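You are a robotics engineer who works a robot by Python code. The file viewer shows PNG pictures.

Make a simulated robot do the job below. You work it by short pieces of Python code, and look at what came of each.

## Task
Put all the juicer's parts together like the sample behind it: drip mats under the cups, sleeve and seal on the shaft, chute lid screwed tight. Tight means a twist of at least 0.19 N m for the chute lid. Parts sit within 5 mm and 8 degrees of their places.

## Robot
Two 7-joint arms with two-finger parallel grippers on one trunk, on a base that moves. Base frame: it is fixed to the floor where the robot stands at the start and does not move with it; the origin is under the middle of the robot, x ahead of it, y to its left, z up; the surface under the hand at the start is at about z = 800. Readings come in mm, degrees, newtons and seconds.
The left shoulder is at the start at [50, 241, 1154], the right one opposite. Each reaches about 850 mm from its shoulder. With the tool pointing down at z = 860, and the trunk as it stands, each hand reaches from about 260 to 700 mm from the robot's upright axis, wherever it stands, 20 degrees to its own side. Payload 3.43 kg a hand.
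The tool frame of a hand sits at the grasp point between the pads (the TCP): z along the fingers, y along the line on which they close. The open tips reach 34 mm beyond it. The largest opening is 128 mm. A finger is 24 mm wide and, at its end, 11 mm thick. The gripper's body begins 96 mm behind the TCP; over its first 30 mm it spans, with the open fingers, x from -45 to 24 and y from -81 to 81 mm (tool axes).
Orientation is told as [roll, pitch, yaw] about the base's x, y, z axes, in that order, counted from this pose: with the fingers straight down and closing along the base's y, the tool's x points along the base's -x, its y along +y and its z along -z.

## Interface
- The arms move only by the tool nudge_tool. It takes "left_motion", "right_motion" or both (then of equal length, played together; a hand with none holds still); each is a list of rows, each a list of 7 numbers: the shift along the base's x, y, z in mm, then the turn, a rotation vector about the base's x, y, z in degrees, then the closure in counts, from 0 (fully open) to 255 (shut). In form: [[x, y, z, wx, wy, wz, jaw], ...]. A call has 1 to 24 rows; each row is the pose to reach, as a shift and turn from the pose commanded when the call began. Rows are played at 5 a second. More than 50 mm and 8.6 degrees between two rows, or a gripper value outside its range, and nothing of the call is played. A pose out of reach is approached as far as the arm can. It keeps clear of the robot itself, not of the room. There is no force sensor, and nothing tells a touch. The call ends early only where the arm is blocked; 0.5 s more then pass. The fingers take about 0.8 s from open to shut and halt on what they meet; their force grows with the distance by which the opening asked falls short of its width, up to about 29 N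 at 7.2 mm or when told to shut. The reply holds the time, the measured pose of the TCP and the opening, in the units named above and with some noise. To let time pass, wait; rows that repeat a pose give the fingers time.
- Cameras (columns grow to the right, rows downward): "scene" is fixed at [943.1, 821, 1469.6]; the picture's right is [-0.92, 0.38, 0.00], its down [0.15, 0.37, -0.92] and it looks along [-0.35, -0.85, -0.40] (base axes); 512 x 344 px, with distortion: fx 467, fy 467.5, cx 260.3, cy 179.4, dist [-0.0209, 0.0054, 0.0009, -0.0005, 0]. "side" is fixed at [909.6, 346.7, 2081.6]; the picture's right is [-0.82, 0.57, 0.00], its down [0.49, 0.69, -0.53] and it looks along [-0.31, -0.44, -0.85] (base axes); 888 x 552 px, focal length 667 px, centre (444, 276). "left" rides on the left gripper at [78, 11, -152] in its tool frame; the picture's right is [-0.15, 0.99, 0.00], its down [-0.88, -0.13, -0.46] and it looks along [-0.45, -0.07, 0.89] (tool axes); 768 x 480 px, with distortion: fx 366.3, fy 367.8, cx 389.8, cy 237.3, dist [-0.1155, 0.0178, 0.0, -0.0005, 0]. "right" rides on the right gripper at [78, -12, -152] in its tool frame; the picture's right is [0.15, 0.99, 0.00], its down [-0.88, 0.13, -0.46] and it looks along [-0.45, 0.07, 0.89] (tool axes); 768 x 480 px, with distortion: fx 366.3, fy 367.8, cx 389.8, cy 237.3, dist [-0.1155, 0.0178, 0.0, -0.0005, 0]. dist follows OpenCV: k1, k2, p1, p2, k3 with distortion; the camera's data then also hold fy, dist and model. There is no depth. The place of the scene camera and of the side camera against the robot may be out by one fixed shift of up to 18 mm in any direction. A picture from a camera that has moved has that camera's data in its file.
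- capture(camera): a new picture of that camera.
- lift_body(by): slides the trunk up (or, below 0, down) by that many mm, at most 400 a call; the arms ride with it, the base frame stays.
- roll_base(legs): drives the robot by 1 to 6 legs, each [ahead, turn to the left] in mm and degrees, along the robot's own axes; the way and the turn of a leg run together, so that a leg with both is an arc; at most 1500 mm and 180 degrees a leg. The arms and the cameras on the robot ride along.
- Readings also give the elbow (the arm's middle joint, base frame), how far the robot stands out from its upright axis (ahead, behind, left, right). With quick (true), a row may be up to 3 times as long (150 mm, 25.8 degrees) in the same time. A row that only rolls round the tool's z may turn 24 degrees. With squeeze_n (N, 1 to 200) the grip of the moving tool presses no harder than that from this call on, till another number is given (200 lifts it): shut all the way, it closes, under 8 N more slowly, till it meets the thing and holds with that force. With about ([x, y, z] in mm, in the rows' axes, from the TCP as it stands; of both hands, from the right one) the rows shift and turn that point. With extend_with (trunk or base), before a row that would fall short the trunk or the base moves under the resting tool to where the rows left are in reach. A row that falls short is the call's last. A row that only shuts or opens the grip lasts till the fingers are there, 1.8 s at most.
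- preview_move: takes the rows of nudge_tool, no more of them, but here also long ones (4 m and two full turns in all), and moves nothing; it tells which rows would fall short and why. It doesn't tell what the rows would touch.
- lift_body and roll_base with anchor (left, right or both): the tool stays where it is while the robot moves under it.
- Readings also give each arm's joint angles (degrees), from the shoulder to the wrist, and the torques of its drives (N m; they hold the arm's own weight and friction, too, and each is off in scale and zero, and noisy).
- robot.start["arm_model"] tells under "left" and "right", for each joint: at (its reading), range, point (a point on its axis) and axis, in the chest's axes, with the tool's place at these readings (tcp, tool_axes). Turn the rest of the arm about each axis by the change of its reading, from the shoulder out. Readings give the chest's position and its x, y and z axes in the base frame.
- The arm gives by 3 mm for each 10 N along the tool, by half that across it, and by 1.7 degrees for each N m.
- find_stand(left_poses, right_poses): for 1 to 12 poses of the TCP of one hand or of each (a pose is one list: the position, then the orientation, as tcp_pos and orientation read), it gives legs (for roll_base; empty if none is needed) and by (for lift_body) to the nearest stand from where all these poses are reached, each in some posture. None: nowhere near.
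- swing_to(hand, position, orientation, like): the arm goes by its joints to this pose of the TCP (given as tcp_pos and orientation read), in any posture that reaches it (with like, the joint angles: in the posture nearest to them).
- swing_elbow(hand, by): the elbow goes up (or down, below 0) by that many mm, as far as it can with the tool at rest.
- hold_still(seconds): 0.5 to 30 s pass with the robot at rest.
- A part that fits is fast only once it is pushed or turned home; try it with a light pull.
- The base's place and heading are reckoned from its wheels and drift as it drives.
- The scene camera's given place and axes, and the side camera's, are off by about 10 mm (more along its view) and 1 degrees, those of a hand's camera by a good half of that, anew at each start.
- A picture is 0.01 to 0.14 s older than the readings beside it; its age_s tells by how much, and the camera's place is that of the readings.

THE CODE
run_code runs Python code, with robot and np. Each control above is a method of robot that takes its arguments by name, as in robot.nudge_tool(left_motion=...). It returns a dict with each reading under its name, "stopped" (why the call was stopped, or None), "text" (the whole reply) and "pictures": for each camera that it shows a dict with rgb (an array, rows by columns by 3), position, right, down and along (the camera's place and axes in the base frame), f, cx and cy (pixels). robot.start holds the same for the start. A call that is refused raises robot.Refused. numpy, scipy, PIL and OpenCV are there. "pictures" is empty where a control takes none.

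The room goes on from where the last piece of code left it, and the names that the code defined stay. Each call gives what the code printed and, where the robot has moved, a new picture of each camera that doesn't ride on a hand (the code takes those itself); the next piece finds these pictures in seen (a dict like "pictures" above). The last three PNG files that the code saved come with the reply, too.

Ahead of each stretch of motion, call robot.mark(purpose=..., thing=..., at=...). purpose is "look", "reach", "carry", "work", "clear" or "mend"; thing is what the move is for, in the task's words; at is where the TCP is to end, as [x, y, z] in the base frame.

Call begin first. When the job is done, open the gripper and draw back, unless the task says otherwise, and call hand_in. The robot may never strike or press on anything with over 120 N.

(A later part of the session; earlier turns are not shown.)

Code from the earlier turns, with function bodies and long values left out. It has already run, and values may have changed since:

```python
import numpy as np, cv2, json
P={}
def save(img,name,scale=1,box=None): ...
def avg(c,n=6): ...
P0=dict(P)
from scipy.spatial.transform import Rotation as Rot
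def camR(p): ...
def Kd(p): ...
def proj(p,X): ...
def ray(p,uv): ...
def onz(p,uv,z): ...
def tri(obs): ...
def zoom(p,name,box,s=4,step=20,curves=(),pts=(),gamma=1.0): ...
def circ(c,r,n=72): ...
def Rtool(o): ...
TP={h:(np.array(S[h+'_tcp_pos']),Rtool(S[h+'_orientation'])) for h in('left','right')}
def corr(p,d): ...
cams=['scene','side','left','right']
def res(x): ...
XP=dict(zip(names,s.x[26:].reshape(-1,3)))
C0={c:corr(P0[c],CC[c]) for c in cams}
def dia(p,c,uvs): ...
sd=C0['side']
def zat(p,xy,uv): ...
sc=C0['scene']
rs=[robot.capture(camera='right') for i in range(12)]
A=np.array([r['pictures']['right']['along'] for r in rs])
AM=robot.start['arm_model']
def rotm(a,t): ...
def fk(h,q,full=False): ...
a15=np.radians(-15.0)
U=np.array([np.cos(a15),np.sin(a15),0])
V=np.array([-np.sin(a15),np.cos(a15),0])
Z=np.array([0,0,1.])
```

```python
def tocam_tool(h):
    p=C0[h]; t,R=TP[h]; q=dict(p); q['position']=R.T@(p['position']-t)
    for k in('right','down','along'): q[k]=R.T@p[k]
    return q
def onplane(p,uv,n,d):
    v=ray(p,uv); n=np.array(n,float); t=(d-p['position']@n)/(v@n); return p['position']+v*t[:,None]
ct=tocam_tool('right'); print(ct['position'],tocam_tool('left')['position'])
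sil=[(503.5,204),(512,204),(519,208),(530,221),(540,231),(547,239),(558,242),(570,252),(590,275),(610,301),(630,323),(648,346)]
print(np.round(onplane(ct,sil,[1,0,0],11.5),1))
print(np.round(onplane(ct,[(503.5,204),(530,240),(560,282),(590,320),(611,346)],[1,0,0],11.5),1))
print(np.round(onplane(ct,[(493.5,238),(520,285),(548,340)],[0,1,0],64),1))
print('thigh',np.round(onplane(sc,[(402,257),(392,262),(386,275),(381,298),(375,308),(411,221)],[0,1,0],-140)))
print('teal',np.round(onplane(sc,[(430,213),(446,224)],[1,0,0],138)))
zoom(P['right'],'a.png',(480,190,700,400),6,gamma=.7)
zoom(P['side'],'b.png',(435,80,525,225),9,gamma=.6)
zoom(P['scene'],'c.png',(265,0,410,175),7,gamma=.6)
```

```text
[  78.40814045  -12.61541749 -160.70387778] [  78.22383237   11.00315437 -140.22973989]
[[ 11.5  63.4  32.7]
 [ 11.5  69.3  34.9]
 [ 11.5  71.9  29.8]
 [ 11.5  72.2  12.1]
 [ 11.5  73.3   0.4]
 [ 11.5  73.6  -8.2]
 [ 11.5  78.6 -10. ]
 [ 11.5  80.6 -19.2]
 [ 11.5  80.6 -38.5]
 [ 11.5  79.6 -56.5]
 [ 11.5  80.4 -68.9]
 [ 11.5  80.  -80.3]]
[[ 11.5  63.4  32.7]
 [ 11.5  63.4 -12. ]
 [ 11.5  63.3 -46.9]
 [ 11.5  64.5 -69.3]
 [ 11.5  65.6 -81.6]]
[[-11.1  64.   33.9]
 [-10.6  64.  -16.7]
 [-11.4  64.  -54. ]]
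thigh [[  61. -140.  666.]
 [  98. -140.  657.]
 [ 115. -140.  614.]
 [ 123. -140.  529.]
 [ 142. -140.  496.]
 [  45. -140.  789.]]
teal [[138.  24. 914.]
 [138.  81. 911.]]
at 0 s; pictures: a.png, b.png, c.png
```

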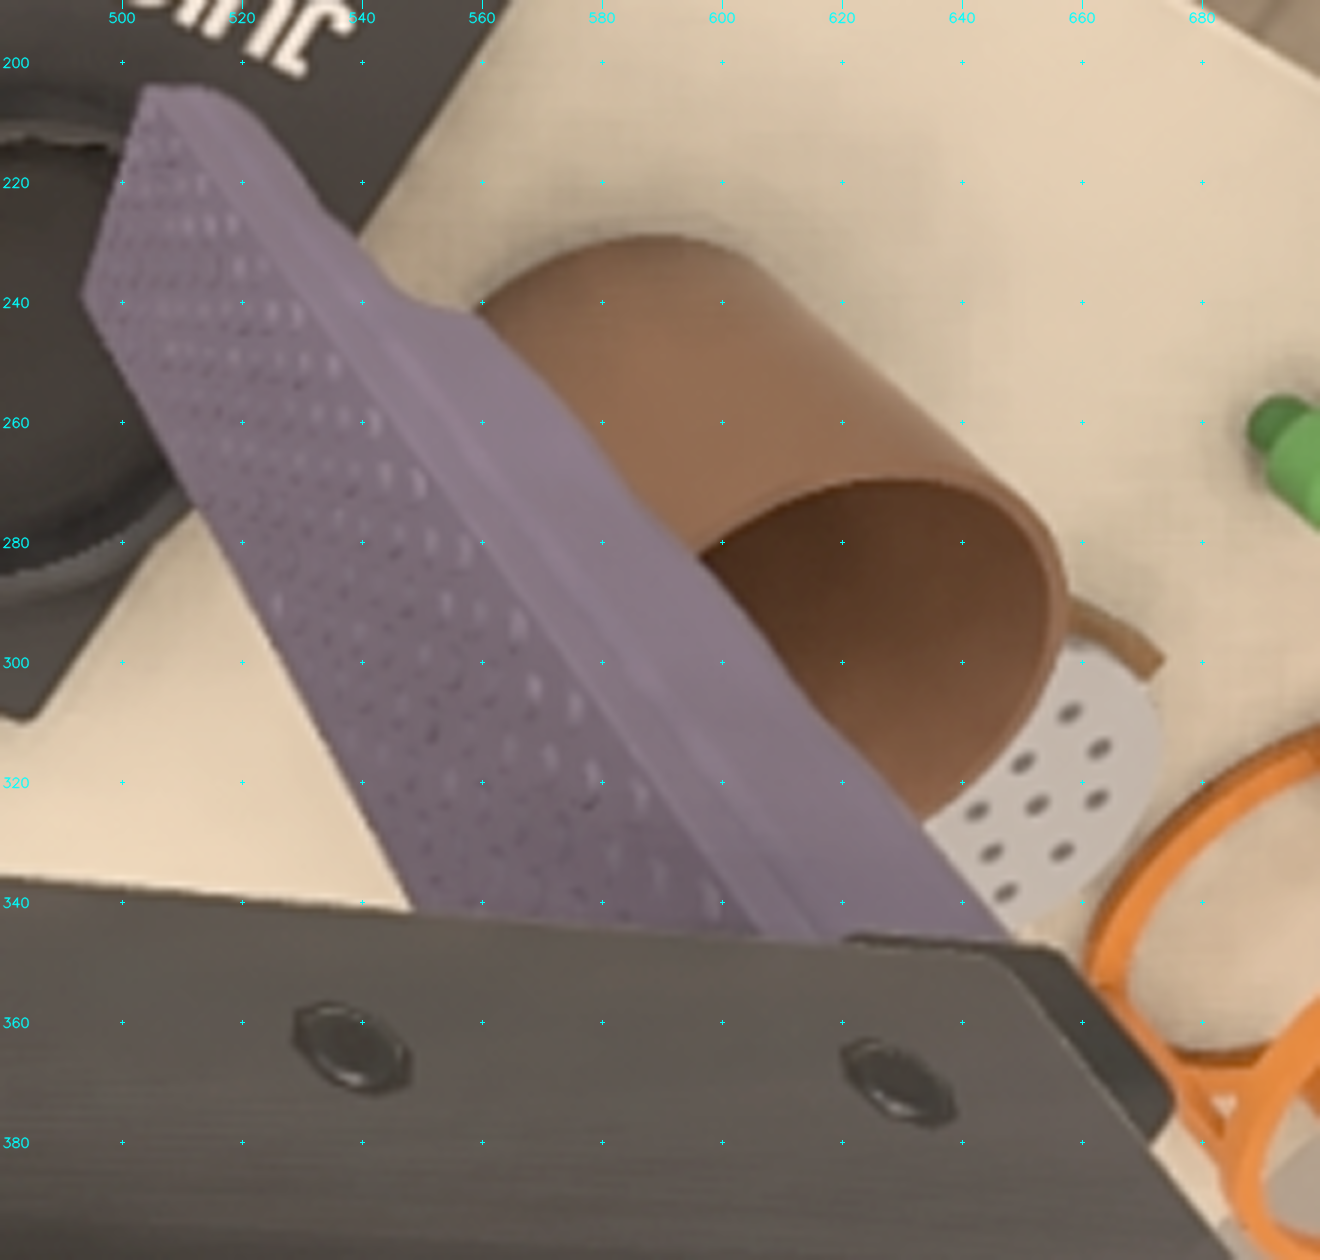

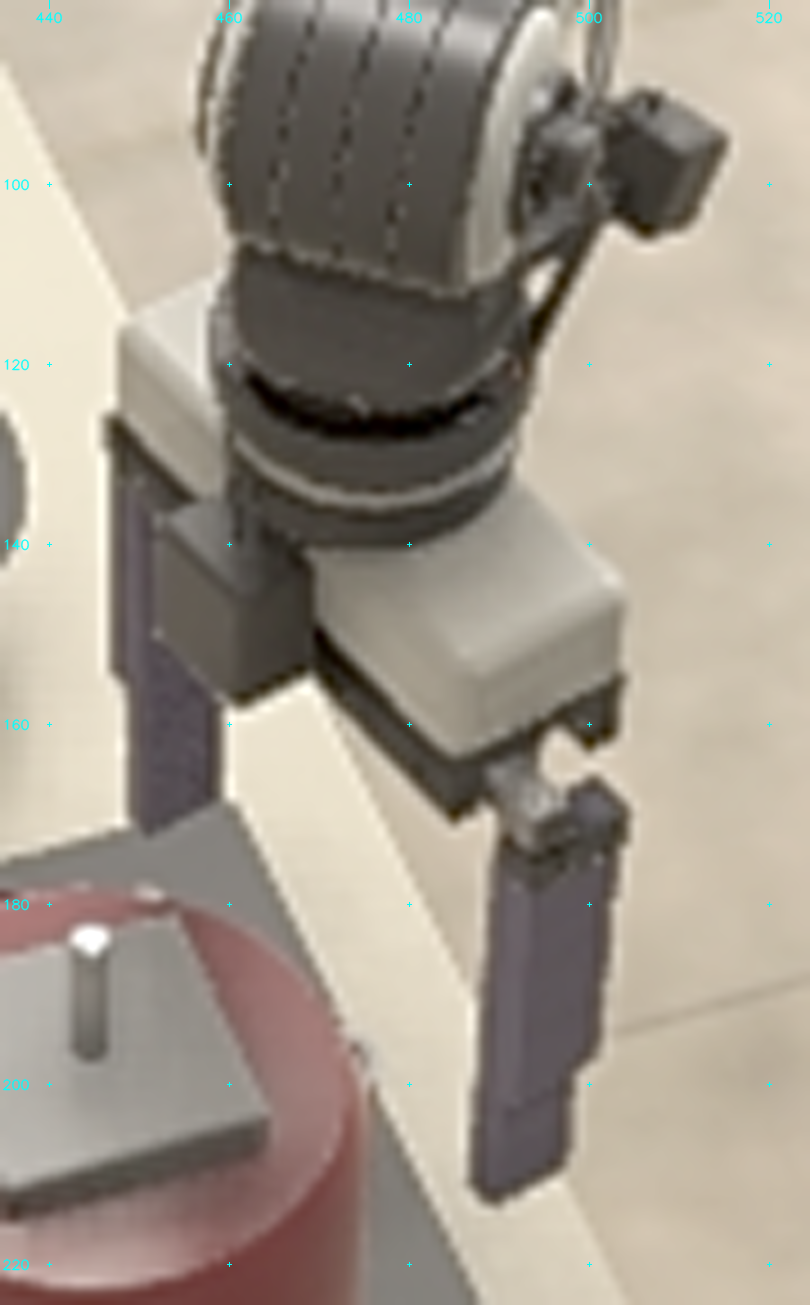

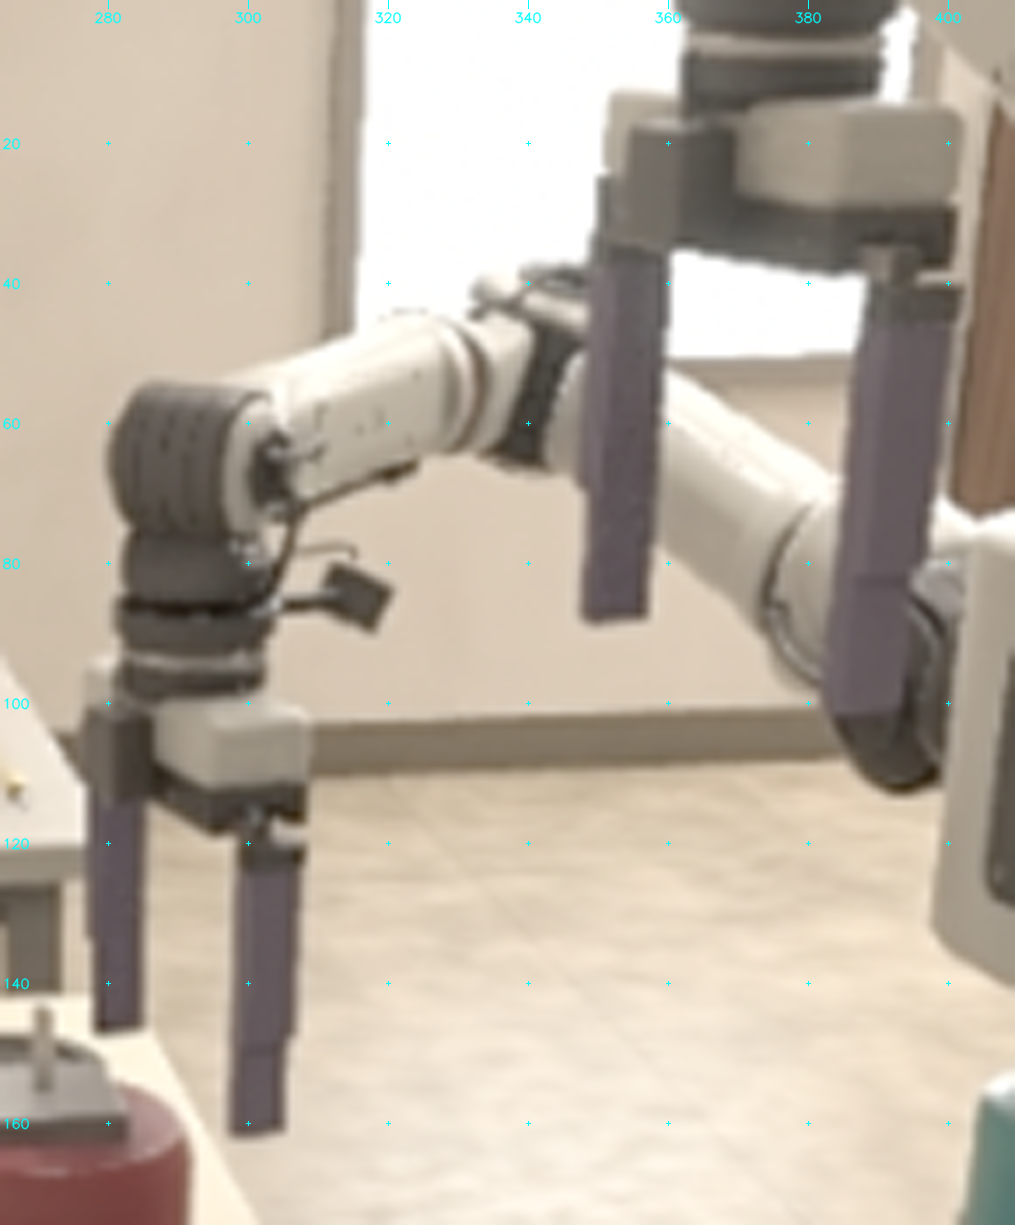

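```python
np.set_printoptions(suppress=True,linewidth=160)
CMD={'right':dict(p=np.array([332.6,-384.2,999.4]),yaw=0.,tilt=0.,op=128.),'left':dict(p=np.array([299.3,-56.7,1252.6]),yaw=0.,tilt=0.,op=128.)}
def Rw(yaw,tilt=0.): return (Rot.from_euler('z',yaw,degrees=True)*Rot.from_euler('y',tilt,degrees=True))
def Rt(yaw,tilt=0.): return Rw(yaw,tilt).as_matrix()@np.diag([-1.,1,-1])
def cnt(op): return float(np.clip(255*(1-op/128.),0,255))
def st(c): return np.r_[c['p'],c['yaw'],c['tilt'],c['op']]
def W(p=None,yaw=None,tilt=None,op=None,r=40): return dict(p=p,yaw=yaw,tilt=tilt,op=op,r=r)
def path(h,wps,vmax=44,wmax=8.0,acc=.34,vend=.12):
    pts=[st(CMD[h])]; rr=[0]
    for w in wps:
        q=pts[-1].copy()
        if w['p'] is not None: q[:3]=w['p']
        for i,k in((3,'yaw'),(4,'tilt'),(5,'op')):
            if w[k] is not None: q[i]=w[k]
        pts.append(q); rr.append(w['r'])
    cost=lambda d: np.maximum.reduce([np.linalg.norm(d[...,:3],axis=-1)/vmax,np.hypot(d[...,3],d[...,4])/wmax,np.abs(d[...,5])/40])
    D=[pts[0]]
    for i in range(1,len(pts)):
        if i<len(pts)-1 and rr[i]>0:
            a,b,c=pts[i-1],pts[i],pts[i+1]
            la=max(np.linalg.norm((b-a)[:3]),1e-6); lc=max(np.linalg.norm((c-b)[:3]),1e-6)
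            A=b+(a-b)*min(rr[i]/la,.5); Cc=b+(c-b)*min(rr[i]/lc,.5)
            D+=list(np.linspace(D[-1],A,30)[1:])
            D+=[(1-t)**2*A+2*t*(1-t)*b+t*t*Cc for t in np.linspace(0,1,30)[1:]]
        else: D+=list(np.linspace(D[-1],pts[i],30)[1:])
    D=np.array(D); s=np.r_[0,np.cumsum(cost(np.diff(D,axis=0))+1e-9)]; L=s[-1]
    n=1
    while True:
        v=np.minimum(1,np.minimum(acc*np.arange(1,n+1),vend+acc*np.arange(n)[::-1]))
        if v.sum()>=L: break
        n+=1
    ss=np.cumsum(v)*L/v.sum()
    return np.array([np.interp(ss,s,D[:,k]) for k in range(6)]).T
def torows(c,T):
    R0=Rw(c[3],c[4]); return [list(map(float,np.r_[q[:3]-c[:3],np.degrees((Rw(q[3],q[4])*R0.inv()).as_rotvec()),cnt(q[5])])) for q in T]
LOG=[]; LAST=dict(robot.start)
def report(r,hs):
    for h in hs:
        c=CMD[h]; dR=Rot.from_euler('xyz',r[h+'_orientation'],degrees=True)*Rw(c['yaw'],c['tilt']).inv()
        print(h,'cmd',np.round(c['p'],1),round(c['yaw'],1),round(c['tilt'],1),'err',np.round(np.array(r[h+'_tcp_pos'])-c['p'],1),np.round(np.degrees(dR.as_rotvec()),2),'open',r[h+'_opening'],'\n   q',r[h+'_joint angles'],'tau',r[h+'_joint torques'],'elbow',r[h+'_elbow'])
    print('   t',r['clock'],'chest',r['chest position'],'stopped',r['stopped'])
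def play(Ts,quiet=False,**kw):
    global LAST
    n=max(len(T) for T in Ts.values()); Ts={h:np.r_[T,np.repeat(T[-1:],n-len(T),0)] for h,T in Ts.items()}
    k=int(np.ceil(n/24)); 
    while True:
        idx=np.array_split(np.arange(n),k)
        if all(abs(T[i[-1],3]-(T[i[0]-1,3] if i[0] else CMD[h]['yaw']))<178 for h,T in Ts.items() for i in idx): break
        k+=1
    for i in idx:
        r=robot.nudge_tool(**{h+'_motion':torows(st(CMD[h]),T[i]) for h,T in Ts.items()},**kw)
        for h,T in Ts.items():
            q=T[i[-1]]; CMD[h]=dict(p=q[:3].copy(),yaw=q[3],tilt=q[4],op=q[5])
        LAST=r; LOG.append((r,{h:st(CMD[h]) for h in CMD}))
        if r['stopped']:
            print(r['text']); report(r,Ts); raise RuntimeError('stopped: '+str(r['stopped']))
    if not quiet: report(r,Ts)
    return r
def go(h,*wps,vmax=44,wmax=8.0,acc=.34,vend=.12,**kw): return play({h:path(h,wps,vmax,wmax,acc,vend)},**kw)
def grip(h,op,**kw):
    q=st(CMD[h]); q[5]=op; return play({h:q[None]},**kw)
def prev(h,*wps):
    T=path(h,wps); n=len(T)
    if n>24: T=T[np.round(np.linspace(0,n-1,24)).astype(int)]
    r=robot.preview_move(**{h+'_motion':torows(st(CMD[h]),T)}); print(n,'rows:',r['text']); return r
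def A3(x,y,z): return np.array([x,y,z],float)
def at(p,z): return A3(p[0],p[1],z)
def uv(u,v,z): return u*U+v*V+z*Z
JP=uv(484,-290,0); RP=uv(484,-424,0); RJ=uv(484,-156,0)
m1=XP['mat1']; m2=XP['mat2']
r=prev('right',W(A3(340,-370,1075),yaw=-5),W(at(m1,1000),yaw=-55),W(at(m1,850),yaw=-60),W(at(m1,1050)),W(at(RP,1060),yaw=-105),W(at(RP,855)))
print(r.keys())
r=prev('right',W(A3(340,-370,1075),yaw=-5),W(at(m2,1000),yaw=-55),W(at(m2,845),yaw=-60),W(at(m2,950)),W(at(RJ,980),yaw=-105),W(at(RJ,855)))
r=prev('right',W(A3(340,-370,1075),yaw=-5),W(at(XP['wcup'],1000),yaw=-105),W(at(XP['wcup'],885)))
r=prev('right',W(A3(340,-370,1075),yaw=-5),W(at(XP['brush'],1000),yaw=-105),W(at(XP['brush'],935)),W(at(XP['brush'],1000)),W(at(XP['holder'],1050),yaw=-195),W(at(XP['holder'],945)))
```

```text
36 rows: right hand would fall short: row 6, 7, 8, 9, 10, 11, 12, 13, 14 (row 6: joint 1, 2 at its end (1 is at the shoulder); short by 20.0 mm and 2.0 degrees; another posture of the arm reaches the last pose; with extend_with the robot looks for a place from which the rows are in reach)
dict_keys(['stopped', 'text', 'right hand would fall short', 'pictures'])
27 rows: right hand would fall short: row 8, 9, 10, 11, 12, 13, 14, 15, 16, 17 (row 8: joint 1, 2 at its end (1 is at the shoulder); short by 26.0 mm and 3.0 degrees; another posture of the arm reaches the last pose; with extend_with the robot looks for a place from which the rows are in reach)
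19 rows: right hand would fall short: row 17, 18, 19 (row 17: joint 1 at its end (1 is at the shoulder); short by 29.0 mm and 0.0 degrees; another posture of the arm reaches the last pose; with extend_with the robot looks for a place from which the rows are in reach)
32 rows: right hand would fall short: row 10, 11, 12, 13, 14, 20, 21, 22, 23, 24 (row 10: joint 1, 2 at its end (1 is at the shoulder); short by 16.0 mm and 5.0 degrees; another posture of the arm reaches the last pose; with extend_with the robot looks for a place from which the rows are in reach)
at 0 s; pictures: scene, side
```

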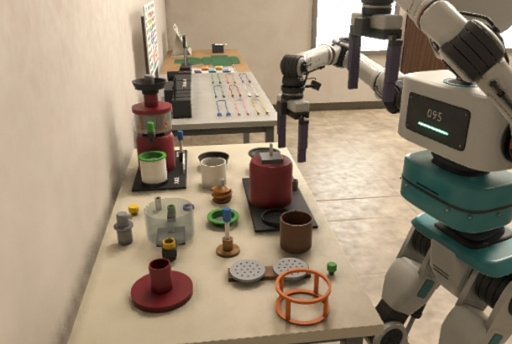

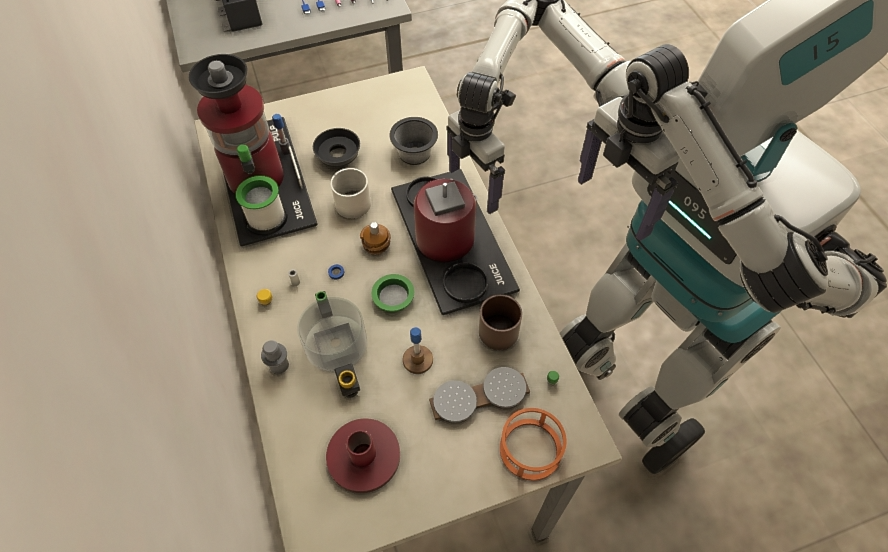

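```python
LIM=np.array(AM['right']['range'])
def ik(h,p,R,q0,chest=(0,0,1153.4),head=0.,wq=None,elb=None,iters=150):
    Rh=Rot.from_euler('z',head,degrees=True).as_matrix(); p=Rh.T@(np.array(p)-chest); R=Rh.T@R
    q=np.array(q0,float)
    for it in range(iters):
        pt,Rc,pts,axs=fk(h,q,True)
        e=np.r_[(p-pt)/300,Rot.from_matrix(R@Rc.T).as_rotvec()]
        J=np.r_[np.cross(axs,pt-pts).T/300,axs.T]
        if elb is not None:
            sh=pts[1]; ax=pts[5]-sh; ax/=np.linalg.norm(ax); ev=pts[3]-sh; ev-=ax*(ev@ax); 
            dn=-Z+ax*(Z@ax); dn/=np.linalg.norm(dn); out=np.cross(ax,dn)*(1 if h=='right' else -1)*-1
            sw=np.arctan2(ev@out,ev@dn); tg=-np.sin(sw)*dn+np.cos(sw)*out
            Je=np.zeros(7); Je[:3]=np.cross(axs[:3],pts[3]-sh)@tg/max(np.linalg.norm(ev),30)
            e=np.r_[e,.3*(np.radians(elb)-sw)]; J=np.r_[J,.3*Je[None]]
        dq=J.T@np.linalg.solve(J@J.T+1e-4*np.eye(len(e)),e); dq*=min(1,.3/np.abs(dq).max())
        q+=np.degrees(dq)
        if np.abs(e).max()<1e-4: break
    q=(q+180)%360-180
    return q,np.linalg.norm(e[:6])*300,Rh@pts[3]+chest
for nm,p,yaw in [('start',CMD['right']['p'],0),('m1hi',at(m1,960),-60),('m1',at(m1,846),-60),('m2',at(m2,846),-60),('RP',at(RP,856),-105),('RPhi',at(RP,1060),-105),('RJ',at(RJ,856),-105),('wcup',at(XP['wcup'],885),-105),('brush',at(XP['brush'],935),-105),('holder',at(XP['holder'],945),-105)]:
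    print(nm)
    for sw in (40,60,80,100):
        q,e,el=ik('right',p,Rt(yaw),[70,40,-40,70,-50,70,-60],elb=sw); print('   ',sw,np.round(q),round(e,1),np.round(el))
```

```text
start
    40 [  33.   52.    4.  123. -100.  141. -142.] 0.0 [ 169. -487. 1005.]
    60 [  33.   70.   -6.  123.  -90.  123. -140.] 0.0 [ 127. -531. 1072.]
    80 [  77.   85.  -59.  123.  -81.  105. -141.] 0.0 [  95. -549. 1153.]
    100 [ 177.   74. -169.  123.  -73.   88. -146.] 0.0 [  75. -538. 1240.]
m1hi
    40 [  67.    0.  -44.   77. -130.  123.  -66.] 0.0 [ 340. -230. 1043.]
    60 [  76.    8.  -61.   77. -111.  112.  -59.] 0.0 [ 353. -266. 1089.]
    80 [ 88.  12. -79.  77. -95. 100. -56.] 0.0 [ 357. -287. 1145.]
    100 [100.  13. -97.  77. -79.  88. -57.] 0.0 [ 352. -289. 1205.]
m1
    40 [  55.    3.  -49.   76. -137.  111.  -70.] 0.0 [ 312. -241.  987.]
    60 [  65.    9.  -66.   76. -119.  101.  -62.] 0.0 [ 334. -273. 1032.]
    80 [  77.   12.  -84.   76. -103.   90.  -57.] 0.0 [ 350. -288. 1087.]
    100 [  89.   12. -103.   76.  -87.   77.  -56.] 0.0 [ 358. -284. 1146.]
m2
    40 [  68.   -4.  -45.   40. -140.   98.  -89.] 0.0 [ 342. -205. 1053.]
    60 [  74.   -0.  -64.   40. -121.   93.  -85.] 0.0 [ 350. -222. 1075.]
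    80 [  80.    2.  -83.   40. -102.   87.  -82.] 0.0 [ 356. -230. 1103.]
    100 [  87.    1. -102.   40.  -83.   80.  -82.] 0.0 [ 360. -229. 1132.]
RP
    40 [   8.   48.   22.   98. -133.  119.  -84.] 0.0 [  95. -477.  957.]
    60 [  -1.   62.   15.   98. -116.  107.  -75.] 0.0 [  68. -518. 1014.]
    80 [ -10.   77.   11.   98. -103.   92.  -70.] 0.0 [  57. -544. 1084.]
    100 [ 24.  92. -36.  98. -90.  77. -68.] 0.0 [  65. -551. 1159.]
RPhi
    40 [  44.   66.    3.   93. -113.  139.  -73.] 0.0 [ 153. -524. 1076.]
    60 [ 49.  80. -15.  93. -96. 124. -68.] 0.0 [ 108. -545. 1128.]
    80 [ 168.   84. -148.   93.  -82.  110.  -68.] 0.0 [  76. -548. 1193.]
    100 [-174.   70. -179.   93.  -70.   95.  -72.] 0.0 [  59. -532. 1261.]
RJ
    40 [  32.   34.  -21.  110. -131.  123.  -41.] 0.0 [ 203. -409.  942.]
    60 [  43.   48.  -40.  110. -116.  109.  -31.] 0.0 [ 208. -463. 1004.]
    80 [  64.   57.  -70.  110. -103.   93.  -25.] 0.0 [ 218. -492. 1081.]
    100 [  95.   58. -107.  110.  -92.   77.  -23.] 0.0 [ 231. -493. 1162.]
wcup
    40 [  69.   47.  -26.   30. -140.   99. -104.] 0.0 [ 260. -461. 1091.]
    60 [  73.   51.  -49.   30. -120.   95. -101.] 0.0 [ 253. -472. 1107.]
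    80 [  81.   53.  -74.   30. -100.   90.  -99.] 0.0 [ 249. -478. 1127.]
    100 [  89.   54. -100.   30.  -81.   84.  -99.] 0.0 [ 250. -479. 1147.]
brush
    40 [  72.   11.  -39.   52. -136.  112.  -51.] 0.0 [ 347. -288. 1073.]
    60 [  79.   17.  -59.   52. -117.  105.  -46.] 0.0 [ 348. -313. 1104.]
    80 [ 87.  20. -79.  52. -98.  96. -43.] 0.0 [ 348. -327. 1142.]
    100 [  96.   20. -100.   52.  -80.   87.  -43.] 0.0 [ 347. -327. 1183.]
holder
    40 [   5.   51.   29.  126. -111.  137.  -57.] 0.0 [  83. -488.  968.]
    60 [-13.  66.  34. 126. -99. 119. -51.] 0.0 [  40. -529. 1037.]
    80 [-58.  78.  68. 126. -90. 101. -50.] 0.0 [  15. -548. 1123.]
    100 [ 45. 106. -47. 126. -81.  83. -51.] 0.0 [   8. -543. 1213.]
at 0 s; pictures: none, as the robot has not moved
```

```python
q0=np.array(AM['right']['at'])
for p1 in (CMD['right']['p'],A3(335,-365,1060)):
    qa,e,el=ik('right',p1,Rt(0),q0)
    qb,e,el=ik('right',at(m1,980),Rt(-60),[70,40,-40,70,-50,70,-60],elb=85)
    print(np.round(qa),np.round(qb))
    for t in np.linspace(0,1,11):
        pt,R,pts,_=fk('right',qa+(qb-qa)*t,True); pt=pt+[0,0,1153.4]
        print(round(t,1),np.round(pt),np.round(R[:,2],2),'tips',np.round(pt+R@[0,70,34]),np.round(pt+R@[0,-70,34]),'wr',np.round(pts[5]+[0,0,1153.4]))
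```

```text
[  -4.  105.   12.  123.  -73.   88. -145.] [ 93.  12. -82.  76. -89.  99. -56.]
0.0 [ 333. -384.  999.] [ 0.  0. -1.] tips [ 333. -314.  965.] [ 333. -454.  965.] wr [ 333. -384. 1235.]
0.1 [ 345. -392.  983.] [ 0.03  0.14 -0.99] tips [ 364. -321.  959.] [ 328. -455.  939.] wr [ 339. -425. 1216.]
0.2 [ 363. -384.  961.] [ 0.04  0.27 -0.96] tips [ 396. -315.  946.] [ 333. -434.  910.] wr [ 353. -448. 1188.]
0.3 [ 385. -358.  940.] [ 0.03  0.39 -0.92] tips [ 428. -293.  932.] [ 345. -396.  886.] wr [ 378. -449. 1158.]
0.4 [ 411. -317.  925.] [-0.    0.47 -0.88] tips [ 459. -256.  919.] [ 363. -346.  871.] wr [ 411. -428. 1133.]
0.5 [ 436. -265.  918.] [-0.05  0.51 -0.86] tips [ 486. -206.  911.] [ 382. -289.  868.] wr [ 448. -386. 1121.]
0.6 [ 457. -208.  920.] [-0.11  0.51 -0.86] tips [ 508. -150.  908.] [ 399. -231.  874.] wr [ 483. -327. 1122.]
0.7 [ 473. -151.  929.] [-0.15  0.45 -0.88] tips [523. -95. 910.] [ 412. -177.  888.] wr [ 509. -256. 1137.]
0.8 [ 484. -100.  942.] [-0.16  0.34 -0.93] tips [535. -48. 916.] [ 422. -130.  905.] wr [ 522. -180. 1161.]
0.9 [494. -60. 959.] [-0.11  0.18 -0.98] tips [548. -14. 926.] [432. -93. 925.] wr [ 520. -103. 1189.]
1.0 [505. -30. 980.] [ 0. -0. -1.] tips [566.   5. 946.] [445. -65. 946.] wr [ 505.  -31. 1216.]
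[  -5.  114.   20.  119.  -62.   91. -145.] [ 93.  12. -82.  76. -89.  99. -56.]
0.0 [ 335. -365. 1060.] [ 0.  0. -1.] tips [ 335. -295. 1026.] [ 335. -435. 1026.] wr [ 335. -365. 1296.]
0.1 [ 346. -389. 1044.] [ 0.04  0.15 -0.99] tips [ 367. -318. 1022.] [ 328. -451. 1000.] wr [ 335. -424. 1278.]
0.2 [ 361. -395. 1019.] [ 0.07  0.29 -0.96] tips [ 397. -328. 1006.] [ 329. -444.  966.] wr [ 344. -463. 1244.]
0.3 [ 382. -380.  990.] [ 0.07  0.41 -0.91] tips [ 428. -318.  984.] [ 340. -415.  934.] wr [ 366. -477. 1205.]
0.4 [ 408. -345.  965.] [ 0.04  0.5  -0.86] tips [ 460. -287.  961.] [ 358. -368.  910.] wr [ 400. -464. 1168.]
0.5 [ 435. -293.  948.] [-0.02  0.56 -0.83] tips [ 489. -238.  943.] [ 379. -311.  897.] wr [ 441. -424. 1144.]
0.6 [ 458. -232.  942.] [-0.1   0.55 -0.83] tips [ 512. -177.  931.] [ 398. -250.  896.] wr [ 481. -363. 1137.]
0.7 [ 475. -169.  944.] [-0.15  0.49 -0.86] tips [ 528. -114.  926.] [ 412. -190.  903.] wr [ 511. -285. 1146.]
0.8 [ 486. -111.  951.] [-0.17  0.37 -0.91] tips [538. -59. 925.] [ 422. -137.  915.] wr [ 526. -199. 1167.]
0.9 [495. -64. 963.] [-0.12  0.2  -0.97] tips [549. -19. 930.] [432. -95. 929.] wr [ 523. -112. 1192.]
1.0 [505. -30. 980.] [ 0. -0. -1.] tips [566.   5. 946.] [445. -65. 946.] wr [ 505.  -31. 1216.]
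at 0 s; pictures: none, as the robot has not moved
```

```python
def handpts(op=128):
    pts=[]
    for sy in(-1,1):
        for z in(34,0,-45,-90):
            for sx in(-12,12):
                for t in(0,11 if z>-8 else 17): pts.append([sx,sy*(op/2+t),z])
    for x in(-45,24):
        for y in(-81,-40,0,40,81): pts.append([x,y,-96])
    pts+=[[95,0,-150],[60,0,-140]]
    return np.array(pts,float)
def cyl_d(Q,c,r,ztop):
    d=np.maximum(np.linalg.norm(Q[:,:2]-c[:2],axis=1)-r,0); return np.hypot(d,np.maximum(Q[:,2]-ztop,0)).min()
for p1 in (A3(335,-365,1100),A3(310,-330,1100),A3(350,-300,1100)):
  qa,e,el=ik('right',p1,Rt(0),q0)
  for zb in (1020,1060):
    for sw in (90,110,130):
        qb,e,el=ik('right',at(m1,zb),Rt(-60),[70,40,-40,70,-50,70,-60],elb=sw)
        zm=1e9;dm=1e9
        for t in np.linspace(0,1,41):
            pt,R=fk('right',qa+(qb-qa)*t); pt=pt+[0,0,1153.4]; Q=pt+handpts()@R.T
            zm=min(zm,pt[2]); dm=min(dm,cyl_d(Q,JP,5,999),cyl_d(Q,JP,67,960))
        print(p1,zb,sw,np.round(qa),np.round(qb),'min z',round(zm),'clear',round(dm))
```

```text
[ 335. -365. 1100.] 1020 90 [  -3.  117.   23.  115.  -57.   95. -147.] [100.  12. -85.  74. -83.  99. -57.] min z 980 clear 0
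[ 335. -365. 1100.] 1020 110 [  -3.  117.   23.  115.  -57.   95. -147.] [ 111.   11. -104.   74.  -67.   87.  -60.] min z 995 clear 0
[ 335. -365. 1100.] 1020 130 [  -3.  117.   23.  115.  -57.   95. -147.] [ 122.    6. -121.   74.  -50.   77.  -67.] min z 1002 clear 0
[ 335. -365. 1100.] 1060 90 [  -3.  117.   23.  115.  -57.   95. -147.] [103.  11. -83.  70. -81. 103. -58.] min z 1000 clear 0
[ 335. -365. 1100.] 1060 110 [  -3.  117.   23.  115.  -57.   95. -147.] [ 115.   10. -102.   70.  -65.   92.  -62.] min z 1013 clear 0
[ 335. -365. 1100.] 1060 130 [  -3.  117.   23.  115.  -57.   95. -147.] [ 125.    6. -120.   70.  -48.   82.  -68.] min z 1024 clear 1
[ 310. -330. 1100.] 1020 90 [  -1.  118.   26.  122.  -53.   93. -140.] [100.  12. -85.  74. -83.  99. -57.] min z 996 clear 0
[ 310. -330. 1100.] 1020 110 [  -1.  118.   26.  122.  -53.   93. -140.] [ 111.   11. -104.   74.  -67.   87.  -60.] min z 1008 clear 9
[ 310. -330. 1100.] 1020 130 [  -1.  118.   26.  122.  -53.   93. -140.] [ 122.    6. -121.   74.  -50.   77.  -67.] min z 1005 clear 23
[ 310. -330. 1100.] 1060 90 [  -1.  118.   26.  122.  -53.   93. -140.] [103.  11. -83.  70. -81. 103. -58.] min z 1018 clear 3
[ 310. -330. 1100.] 1060 110 [  -1.  118.   26.  122.  -53.   93. -140.] [ 115.   10. -102.   70.  -65.   92.  -62.] min z 1032 clear 16
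[ 310. -330. 1100.] 1060 130 [  -1.  118.   26.  122.  -53.   93. -140.] [ 125.    6. -120.   70.  -48.   82.  -68.] min z 1037 clear 29
[ 350. -300. 1100.] 1020 90 [ -13.  127.   32.  116.  -51.   87. -140.] [100.  12. -85.  74. -83.  99. -57.] min z 982 clear 0
[ 350. -300. 1100.] 1020 110 [ -13.  127.   32.  116.  -51.   87. -140.] [ 111.   11. -104.   74.  -67.   87.  -60.] min z 999 clear 0
[ 350. -300. 1100.] 1020 130 [ -13.  127.   32.  116.  -51.   87. -140.] [ 122.    6. -121.   74.  -50.   77.  -67.] min z 1003 clear 9
[ 350. -300. 1100.] 1060 90 [ -13.  127.   32.  116.  -51.   87. -140.] [103.  11. -83.  70. -81. 103. -58.] min z 1004 clear 0
[ 350. -300. 1100.] 1060 110 [ -13.  127.   32.  116.  -51.   87. -140.] [ 115.   10. -102.   70.  -65.   92.  -62.] min z 1019 clear 5
[ 350. -300. 1100.] 1060 130 [ -13.  127.   32.  116.  -51.   87. -140.] [ 125.    6. -120.   70.  -48.   82.  -68.] min z 1033 clear 15
at 0 s; pictures: none, as the robot has not moved
```

```python
out=[]
for p1 in (A3(310,-330,1110),A3(300,-350,1130),A3(290,-320,1130),A3(320,-340,1150)):
 for y1 in (-30,-60):
  qa,e,el=ik('right',p1,Rt(y1),q0)
  for pb in (at(m1,1040),at(m1,1080),A3(450,-110,1080),A3(470,-80,1060)):
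    for sw in (110,125,140):
        qb,e,el=ik('right',pb,Rt(-60),[70,40,-40,70,-50,70,-60],elb=sw)
        zm=1e9;dm=1e9;dl=1e9
        for t in np.linspace(0,1,31):
            pt,R,pts,_=fk('right',qa+(qb-qa)*t,True); pt=pt+[0,0,1153.4]; Q=pt+handpts(100)@R.T
            zm=min(zm,pt[2]); dm=min(dm,cyl_d(Q,JP,5,999),cyl_d(Q,JP,67,960))
            F=np.linspace(pts[3],pts[5],10)+[0,0,1153.4]; Lq=CMD['left']['p']+handpts()@Rt(0).T
            dl=min(dl,np.linalg.norm(F[:,None]-Lq[None],axis=2).min())
        out.append((round(dm),round(min(p1[2],pb[2])-zm),round(dl),p1,y1,np.round(pb),sw,np.round(qa),np.round(qb)))
out.sort(key=lambda o:-o[0])
for o in [o for o in out if o[1]<45][:25]: print(o)
```

```text
(121, 15, 56, array([ 290., -320., 1130.]), -60, array([ 450., -110., 1080.]), 140, array([  8., 126.,  20., 122., -45.,  92., -83.]), array([ 143.,   17., -133.,   92.,  -39.,   74.,  -73.]))
(115, 13, 55, array([ 290., -320., 1130.]), -60, array([ 470.,  -80., 1060.]), 140, array([  8., 126.,  20., 122., -45.,  92., -83.]), array([ 137.,   12., -131.,   86.,  -40.,   73.,  -71.]))
(110, 9, 72, array([ 290., -320., 1130.]), -60, array([ 450., -110., 1080.]), 125, array([  8., 126.,  20., 122., -45.,  92., -83.]), array([ 134.,   23., -120.,   92.,  -51.,   82.,  -65.]))
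(103, 8, 76, array([ 290., -320., 1130.]), -60, array([ 470.,  -80., 1060.]), 125, array([  8., 126.,  20., 122., -45.,  92., -83.]), array([ 128.,   18., -118.,   86.,  -52.,   81.,  -64.]))
(102, 16, 56, array([ 290., -320., 1130.]), -30, array([ 450., -110., 1080.]), 140, array([   5.,  122.,   24.,  122.,  -47.,   95., -110.]), array([ 143.,   17., -133.,   92.,  -39.,   74.,  -73.]))
(101, 24, 38, array([ 290., -320., 1130.]), -60, array([ 505.,  -30., 1080.]), 140, array([  8., 126.,  20., 122., -45.,  92., -83.]), array([ 131.,    3., -128.,   68.,  -38.,   81.,  -73.]))
(100, 16, 56, array([ 300., -350., 1130.]), -60, array([ 450., -110., 1080.]), 140, array([  9., 123.,  17., 119., -49.,  95., -87.]), array([ 143.,   17., -133.,   92.,  -39.,   74.,  -73.]))
(100, 15, 56, array([ 320., -340., 1150.]), -60, array([ 450., -110., 1080.]), 140, array([  4., 128.,  21., 113., -45.,  94., -89.]), array([ 143.,   17., -133.,   92.,  -39.,   74.,  -73.]))
(97, 14, 55, array([ 290., -320., 1130.]), -30, array([ 470.,  -80., 1060.]), 140, array([   5.,  122.,   24.,  122.,  -47.,   95., -110.]), array([ 137.,   12., -131.,   86.,  -40.,   73.,  -71.]))
(97, 17, 52, array([ 290., -320., 1130.]), -60, array([ 505.,  -30., 1040.]), 140, array([  8., 126.,  20., 122., -45.,  92., -83.]), array([ 129.,    3., -129.,   72.,  -40.,   75.,  -72.]))
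(97, 8, 84, array([ 290., -320., 1130.]), -60, array([ 450., -110., 1080.]), 110, array([  8., 126.,  20., 122., -45.,  92., -83.]), array([ 123.,   27., -104.,   92.,  -61.,   91.,  -58.]))
(96, 18, 63, array([ 290., -320., 1130.]), -60, array([ 505.,  -30., 1080.]), 125, array([  8., 126.,  20., 122., -45.,  92., -83.]), array([ 124.,    7., -115.,   68.,  -51.,   87.,  -67.]))
(95, 19, 56, array([ 310., -330., 1110.]), -60, array([ 450., -110., 1080.]), 140, array([  4., 125.,  19., 121., -49.,  89., -84.]), array([ 143.,   17., -133.,   92.,  -39.,   74.,  -73.]))
(94, 14, 55, array([ 300., -350., 1130.]), -60, array([ 470.,  -80., 1060.]), 140, array([  9., 123.,  17., 119., -49.,  95., -87.]), array([ 137.,   12., -131.,   86.,  -40.,   73.,  -71.]))
(93, 9, 72, array([ 290., -320., 1130.]), -30, array([ 450., -110., 1080.]), 125, array([   5.,  122.,   24.,  122.,  -47.,   95., -110.]), array([ 134.,   23., -120.,   92.,  -51.,   82.,  -65.]))
(93, 13, 55, array([ 320., -340., 1150.]), -60, array([ 470.,  -80., 1060.]), 140, array([  4., 128.,  21., 113., -45.,  94., -89.]), array([ 137.,   12., -131.,   86.,  -40.,   73.,  -71.]))
(91, 10, 72, array([ 300., -350., 1130.]), -60, array([ 450., -110., 1080.]), 125, array([  9., 123.,  17., 119., -49.,  95., -87.]), array([ 134.,   23., -120.,   92.,  -51.,   82.,  -65.]))
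(90, 17, 55, array([ 310., -330., 1110.]), -60, array([ 470.,  -80., 1060.]), 140, array([  4., 125.,  19., 121., -49.,  89., -84.]), array([ 137.,   12., -131.,   86.,  -40.,   73.,  -71.]))
(90, 11, 80, array([ 290., -320., 1130.]), -60, array([ 505.,  -30., 1040.]), 125, array([  8., 126.,  20., 122., -45.,  92., -83.]), array([ 121.,    8., -116.,   72.,  -54.,   82.,  -65.]))
(89, 6, 95, array([ 290., -320., 1130.]), -60, array([ 470.,  -80., 1060.]), 110, array([  8., 126.,  20., 122., -45.,  92., -83.]), array([ 118.,   21., -104.,   86.,  -64.,   89.,  -58.]))
(89, 9, 72, array([ 320., -340., 1150.]), -60, array([ 450., -110., 1080.]), 125, array([  4., 128.,  21., 113., -45.,  94., -89.]), array([ 134.,   23., -120.,   92.,  -51.,   82.,  -65.]))
(86, 13, 72, array([ 310., -330., 1110.]), -60, array([ 450., -110., 1080.]), 125, array([  4., 125.,  19., 121., -49.,  89., -84.]), array([ 134.,   23., -120.,   92.,  -51.,   82.,  -65.]))
(86, 8, 76, array([ 290., -320., 1130.]), -30, array([ 470.,  -80., 1060.]), 125, array([   5.,  122.,   24.,  122.,  -47.,   95., -110.]), array([ 128.,   18., -118.,   86.,  -52.,   81.,  -64.]))
(85, 26, 38, array([ 300., -350., 1130.]), -60, array([ 505.,  -30., 1080.]), 140, array([  9., 123.,  17., 119., -49.,  95., -87.]), array([ 131.,    3., -128.,   68.,  -38.,   81.,  -73.]))
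(83, 9, 76, array([ 300., -350., 1130.]), -60, array([ 470.,  -80., 1060.]), 125, array([  9., 123.,  17., 119., -49.,  95., -87.]), array([ 128.,   18., -118.,   86.,  -52.,   81.,  -64.]))
at 0 s; pictures: none, as the robot has not moved
```

```python
VIEWS=[]
def snap(h,name=None,n=3):
    p=avg(h,n); v=dict(cam=h,raw=p,rgb=p['rgb'],stand=STAND,name=name or f'{h}{len(VIEWS)}')
    if h in CMD:
        v['cmd']=st(CMD[h]); v['meas']=(np.array(LAST[h+'_tcp_pos']),Rtool(LAST[h+'_orientation'])); v['op']=LAST[h+'_opening']
    VIEWS.append(v); return v
STAND=0
for c in cams:
    v=dict(cam=c,raw=P0[c],rgb=P0[c]['rgb'],stand=0,name=c+'0')
    if c in CMD: v['cmd']=st(CMD[c]); v['meas']=TP[c]; v['op']=128
    VIEWS.append(v)
robot.mark(purpose='reach',thing='drip mat',at=[505,-30,846])
r=go('right',W(A3(315,-365,1070),yaw=-25,op=115),W(A3(290,-320,1130),yaw=-60,op=104))
v=snap('right'); print(v['meas'][1].T@(v['raw']['position']-v['meas'][0]))
def simswing(h,qa,qb,op=100,obst=((JP,5,999),(JP,67,960))):
    zm=1e9;dm=1e9
    ch=np.array(LAST['chest position']); Rh=np.array(LAST['chest axes']).T
    for t in np.linspace(0,1,41):
        pt,R=fk(h,qa+(qb-qa)*t); pt=Rh@pt+ch; Q=pt+handpts(op)@(Rh@R).T
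        zm=min(zm,pt[2]); dm=min([dm]+[cyl_d(Q,*o) for o in obst])
    return round(zm),round(dm)
qa=np.array(r['right_joint angles'])
for zb in (1000,1030):
  for sw in (100,110,120):
    qb,e,el=ik('right',at(m1,zb),Rt(-60),[70,40,-40,70,-50,70,-60],elb=sw); print(zb,sw,np.round(qb),simswing('right',qa,qb))
save(v['rgb'],'r.png',1.5)
```

```text
right cmd [ 290. -320. 1130.] -60.0 0.0 err [-0.8  0.8  1.2] [ 0.14 -0.04 -0.  ] open 104.3 
   q [8.6, 126.3, 19.3, 122.2, -44.6, 91.6, -83.4] tau [3.27, 5.03, 3.97, -4.06, 0.13, 0.07, -0.1] elbow [38.8, -488.1, 1343.6]
   t 3.0 chest [-0.2, 0.1, 1153.5] stopped None
[  76.36364984  -11.34039748 -152.08697633]
1000 100 [104.  12. -95.  75. -76.  91. -58.] (995, 56)
1000 110 [ 110.   11. -105.   75.  -68.   85.  -60.] (995, 68)
1000 120 [ 116.    9. -114.   75.  -60.   80.  -62.] (994, 79)
1030 100 [106.  12. -94.  73. -74.  94. -59.] (1021, 63)
1030 110 [ 112.   11. -103.   73.  -67.   88.  -61.] (1022, 74)
1030 120 [ 118.    9. -112.   73.  -58.   83.  -63.] (1021, 85)
at 3 s; pictures: scene, side, r.png
```

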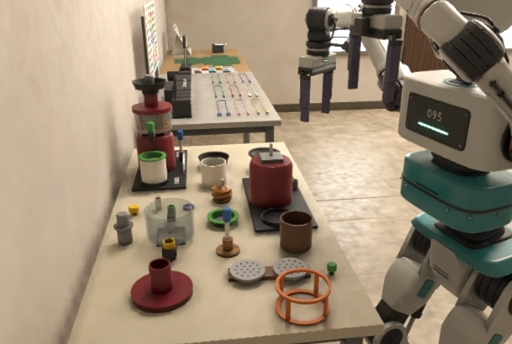

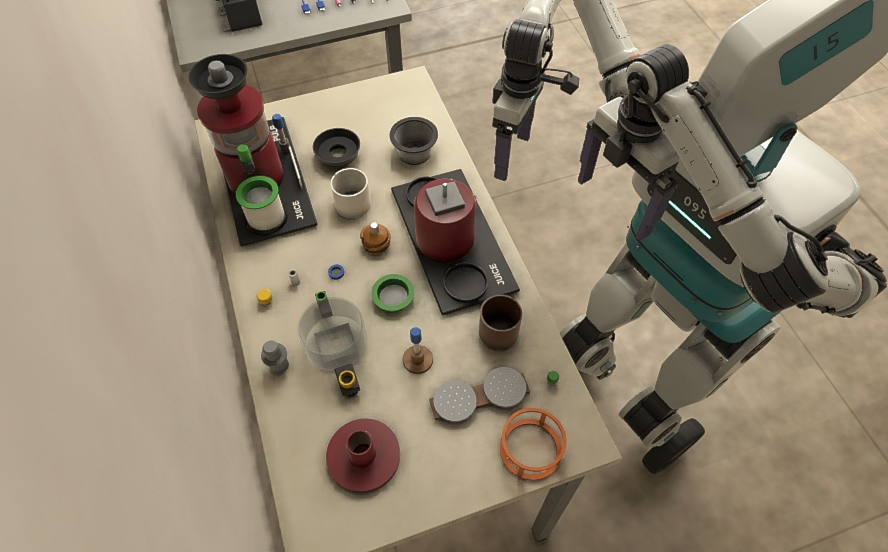

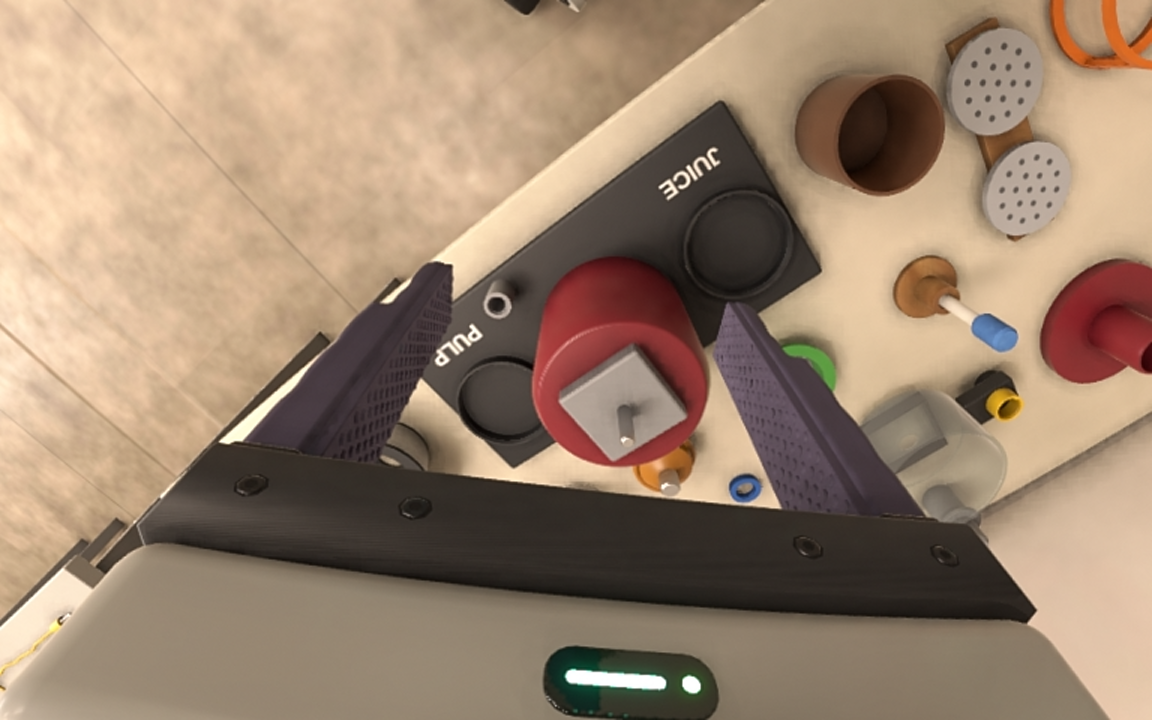

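```python
def swing(h,p,yaw,tilt,like):
    global LAST
    o=Rw(yaw,tilt).as_euler('xyz',degrees=True)
    r=robot.swing_to(hand=h,position=list(map(float,p)),orientation=list(map(float,o)),like=list(map(float,like)))
    CMD[h]=dict(p=np.array(p,float),yaw=yaw,tilt=tilt,op=CMD[h]['op']); LAST=r; LOG.append((r,{k:st(CMD[k]) for k in CMD})); report(r,[h]); return r
qb,e,el=ik('right',at(m1,1000),Rt(-60),[70,40,-40,70,-50,70,-60],elb=110)
r=swing('right',at(m1,1000),-60,0,qb)
v=snap('right')
for w in VIEWS:
    if w['cam']=='right':
        c=w['cmd']; R=Rt(c[3],c[4]); print(np.round(R.T@(w['raw']['position']-c[:3]),1),np.round(w['meas'][1].T@(w['raw']['position']-w['meas'][0]),1),np.round(R.T@w['raw']['along'],4),np.round(R.T@w['raw']['right'],4))
save(v['rgb'],'r.png',2)
```

```text
right cmd [ 505.4  -30.5 1000. ] -60 0 err [ 0.2 -0.2  0. ] [0.12 0.19 0.1 ] open 104.3 
   q [108.4, 11.6, -102.3, 74.9, -70.2, 86.8, -59.3] tau [13.25, 0.27, 5.95, -1.84, 0.08, -0.04, -0.11] elbow [342.6, -285.8, 1245.0]
   t 8.2 chest [0.7, -1.1, 1152.5] stopped None
[  78.   -11.  -153.2] [  77.9  -10.7 -153.5] [-0.45    0.068   0.8905] [ 0.1454  0.9894 -0.0021]
[  77.2  -11.9 -153.4] [  76.4  -11.3 -152.1] [-0.4501  0.0664  0.8905] [ 0.1431  0.9897 -0.0014]
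[  75.3  -12.3 -151.6] [  76.2  -12.5 -151.3] [-0.4487  0.0673  0.8912] [ 0.1481  0.9889 -0.0001]
at 8 s; pictures: scene, side, r.png
```

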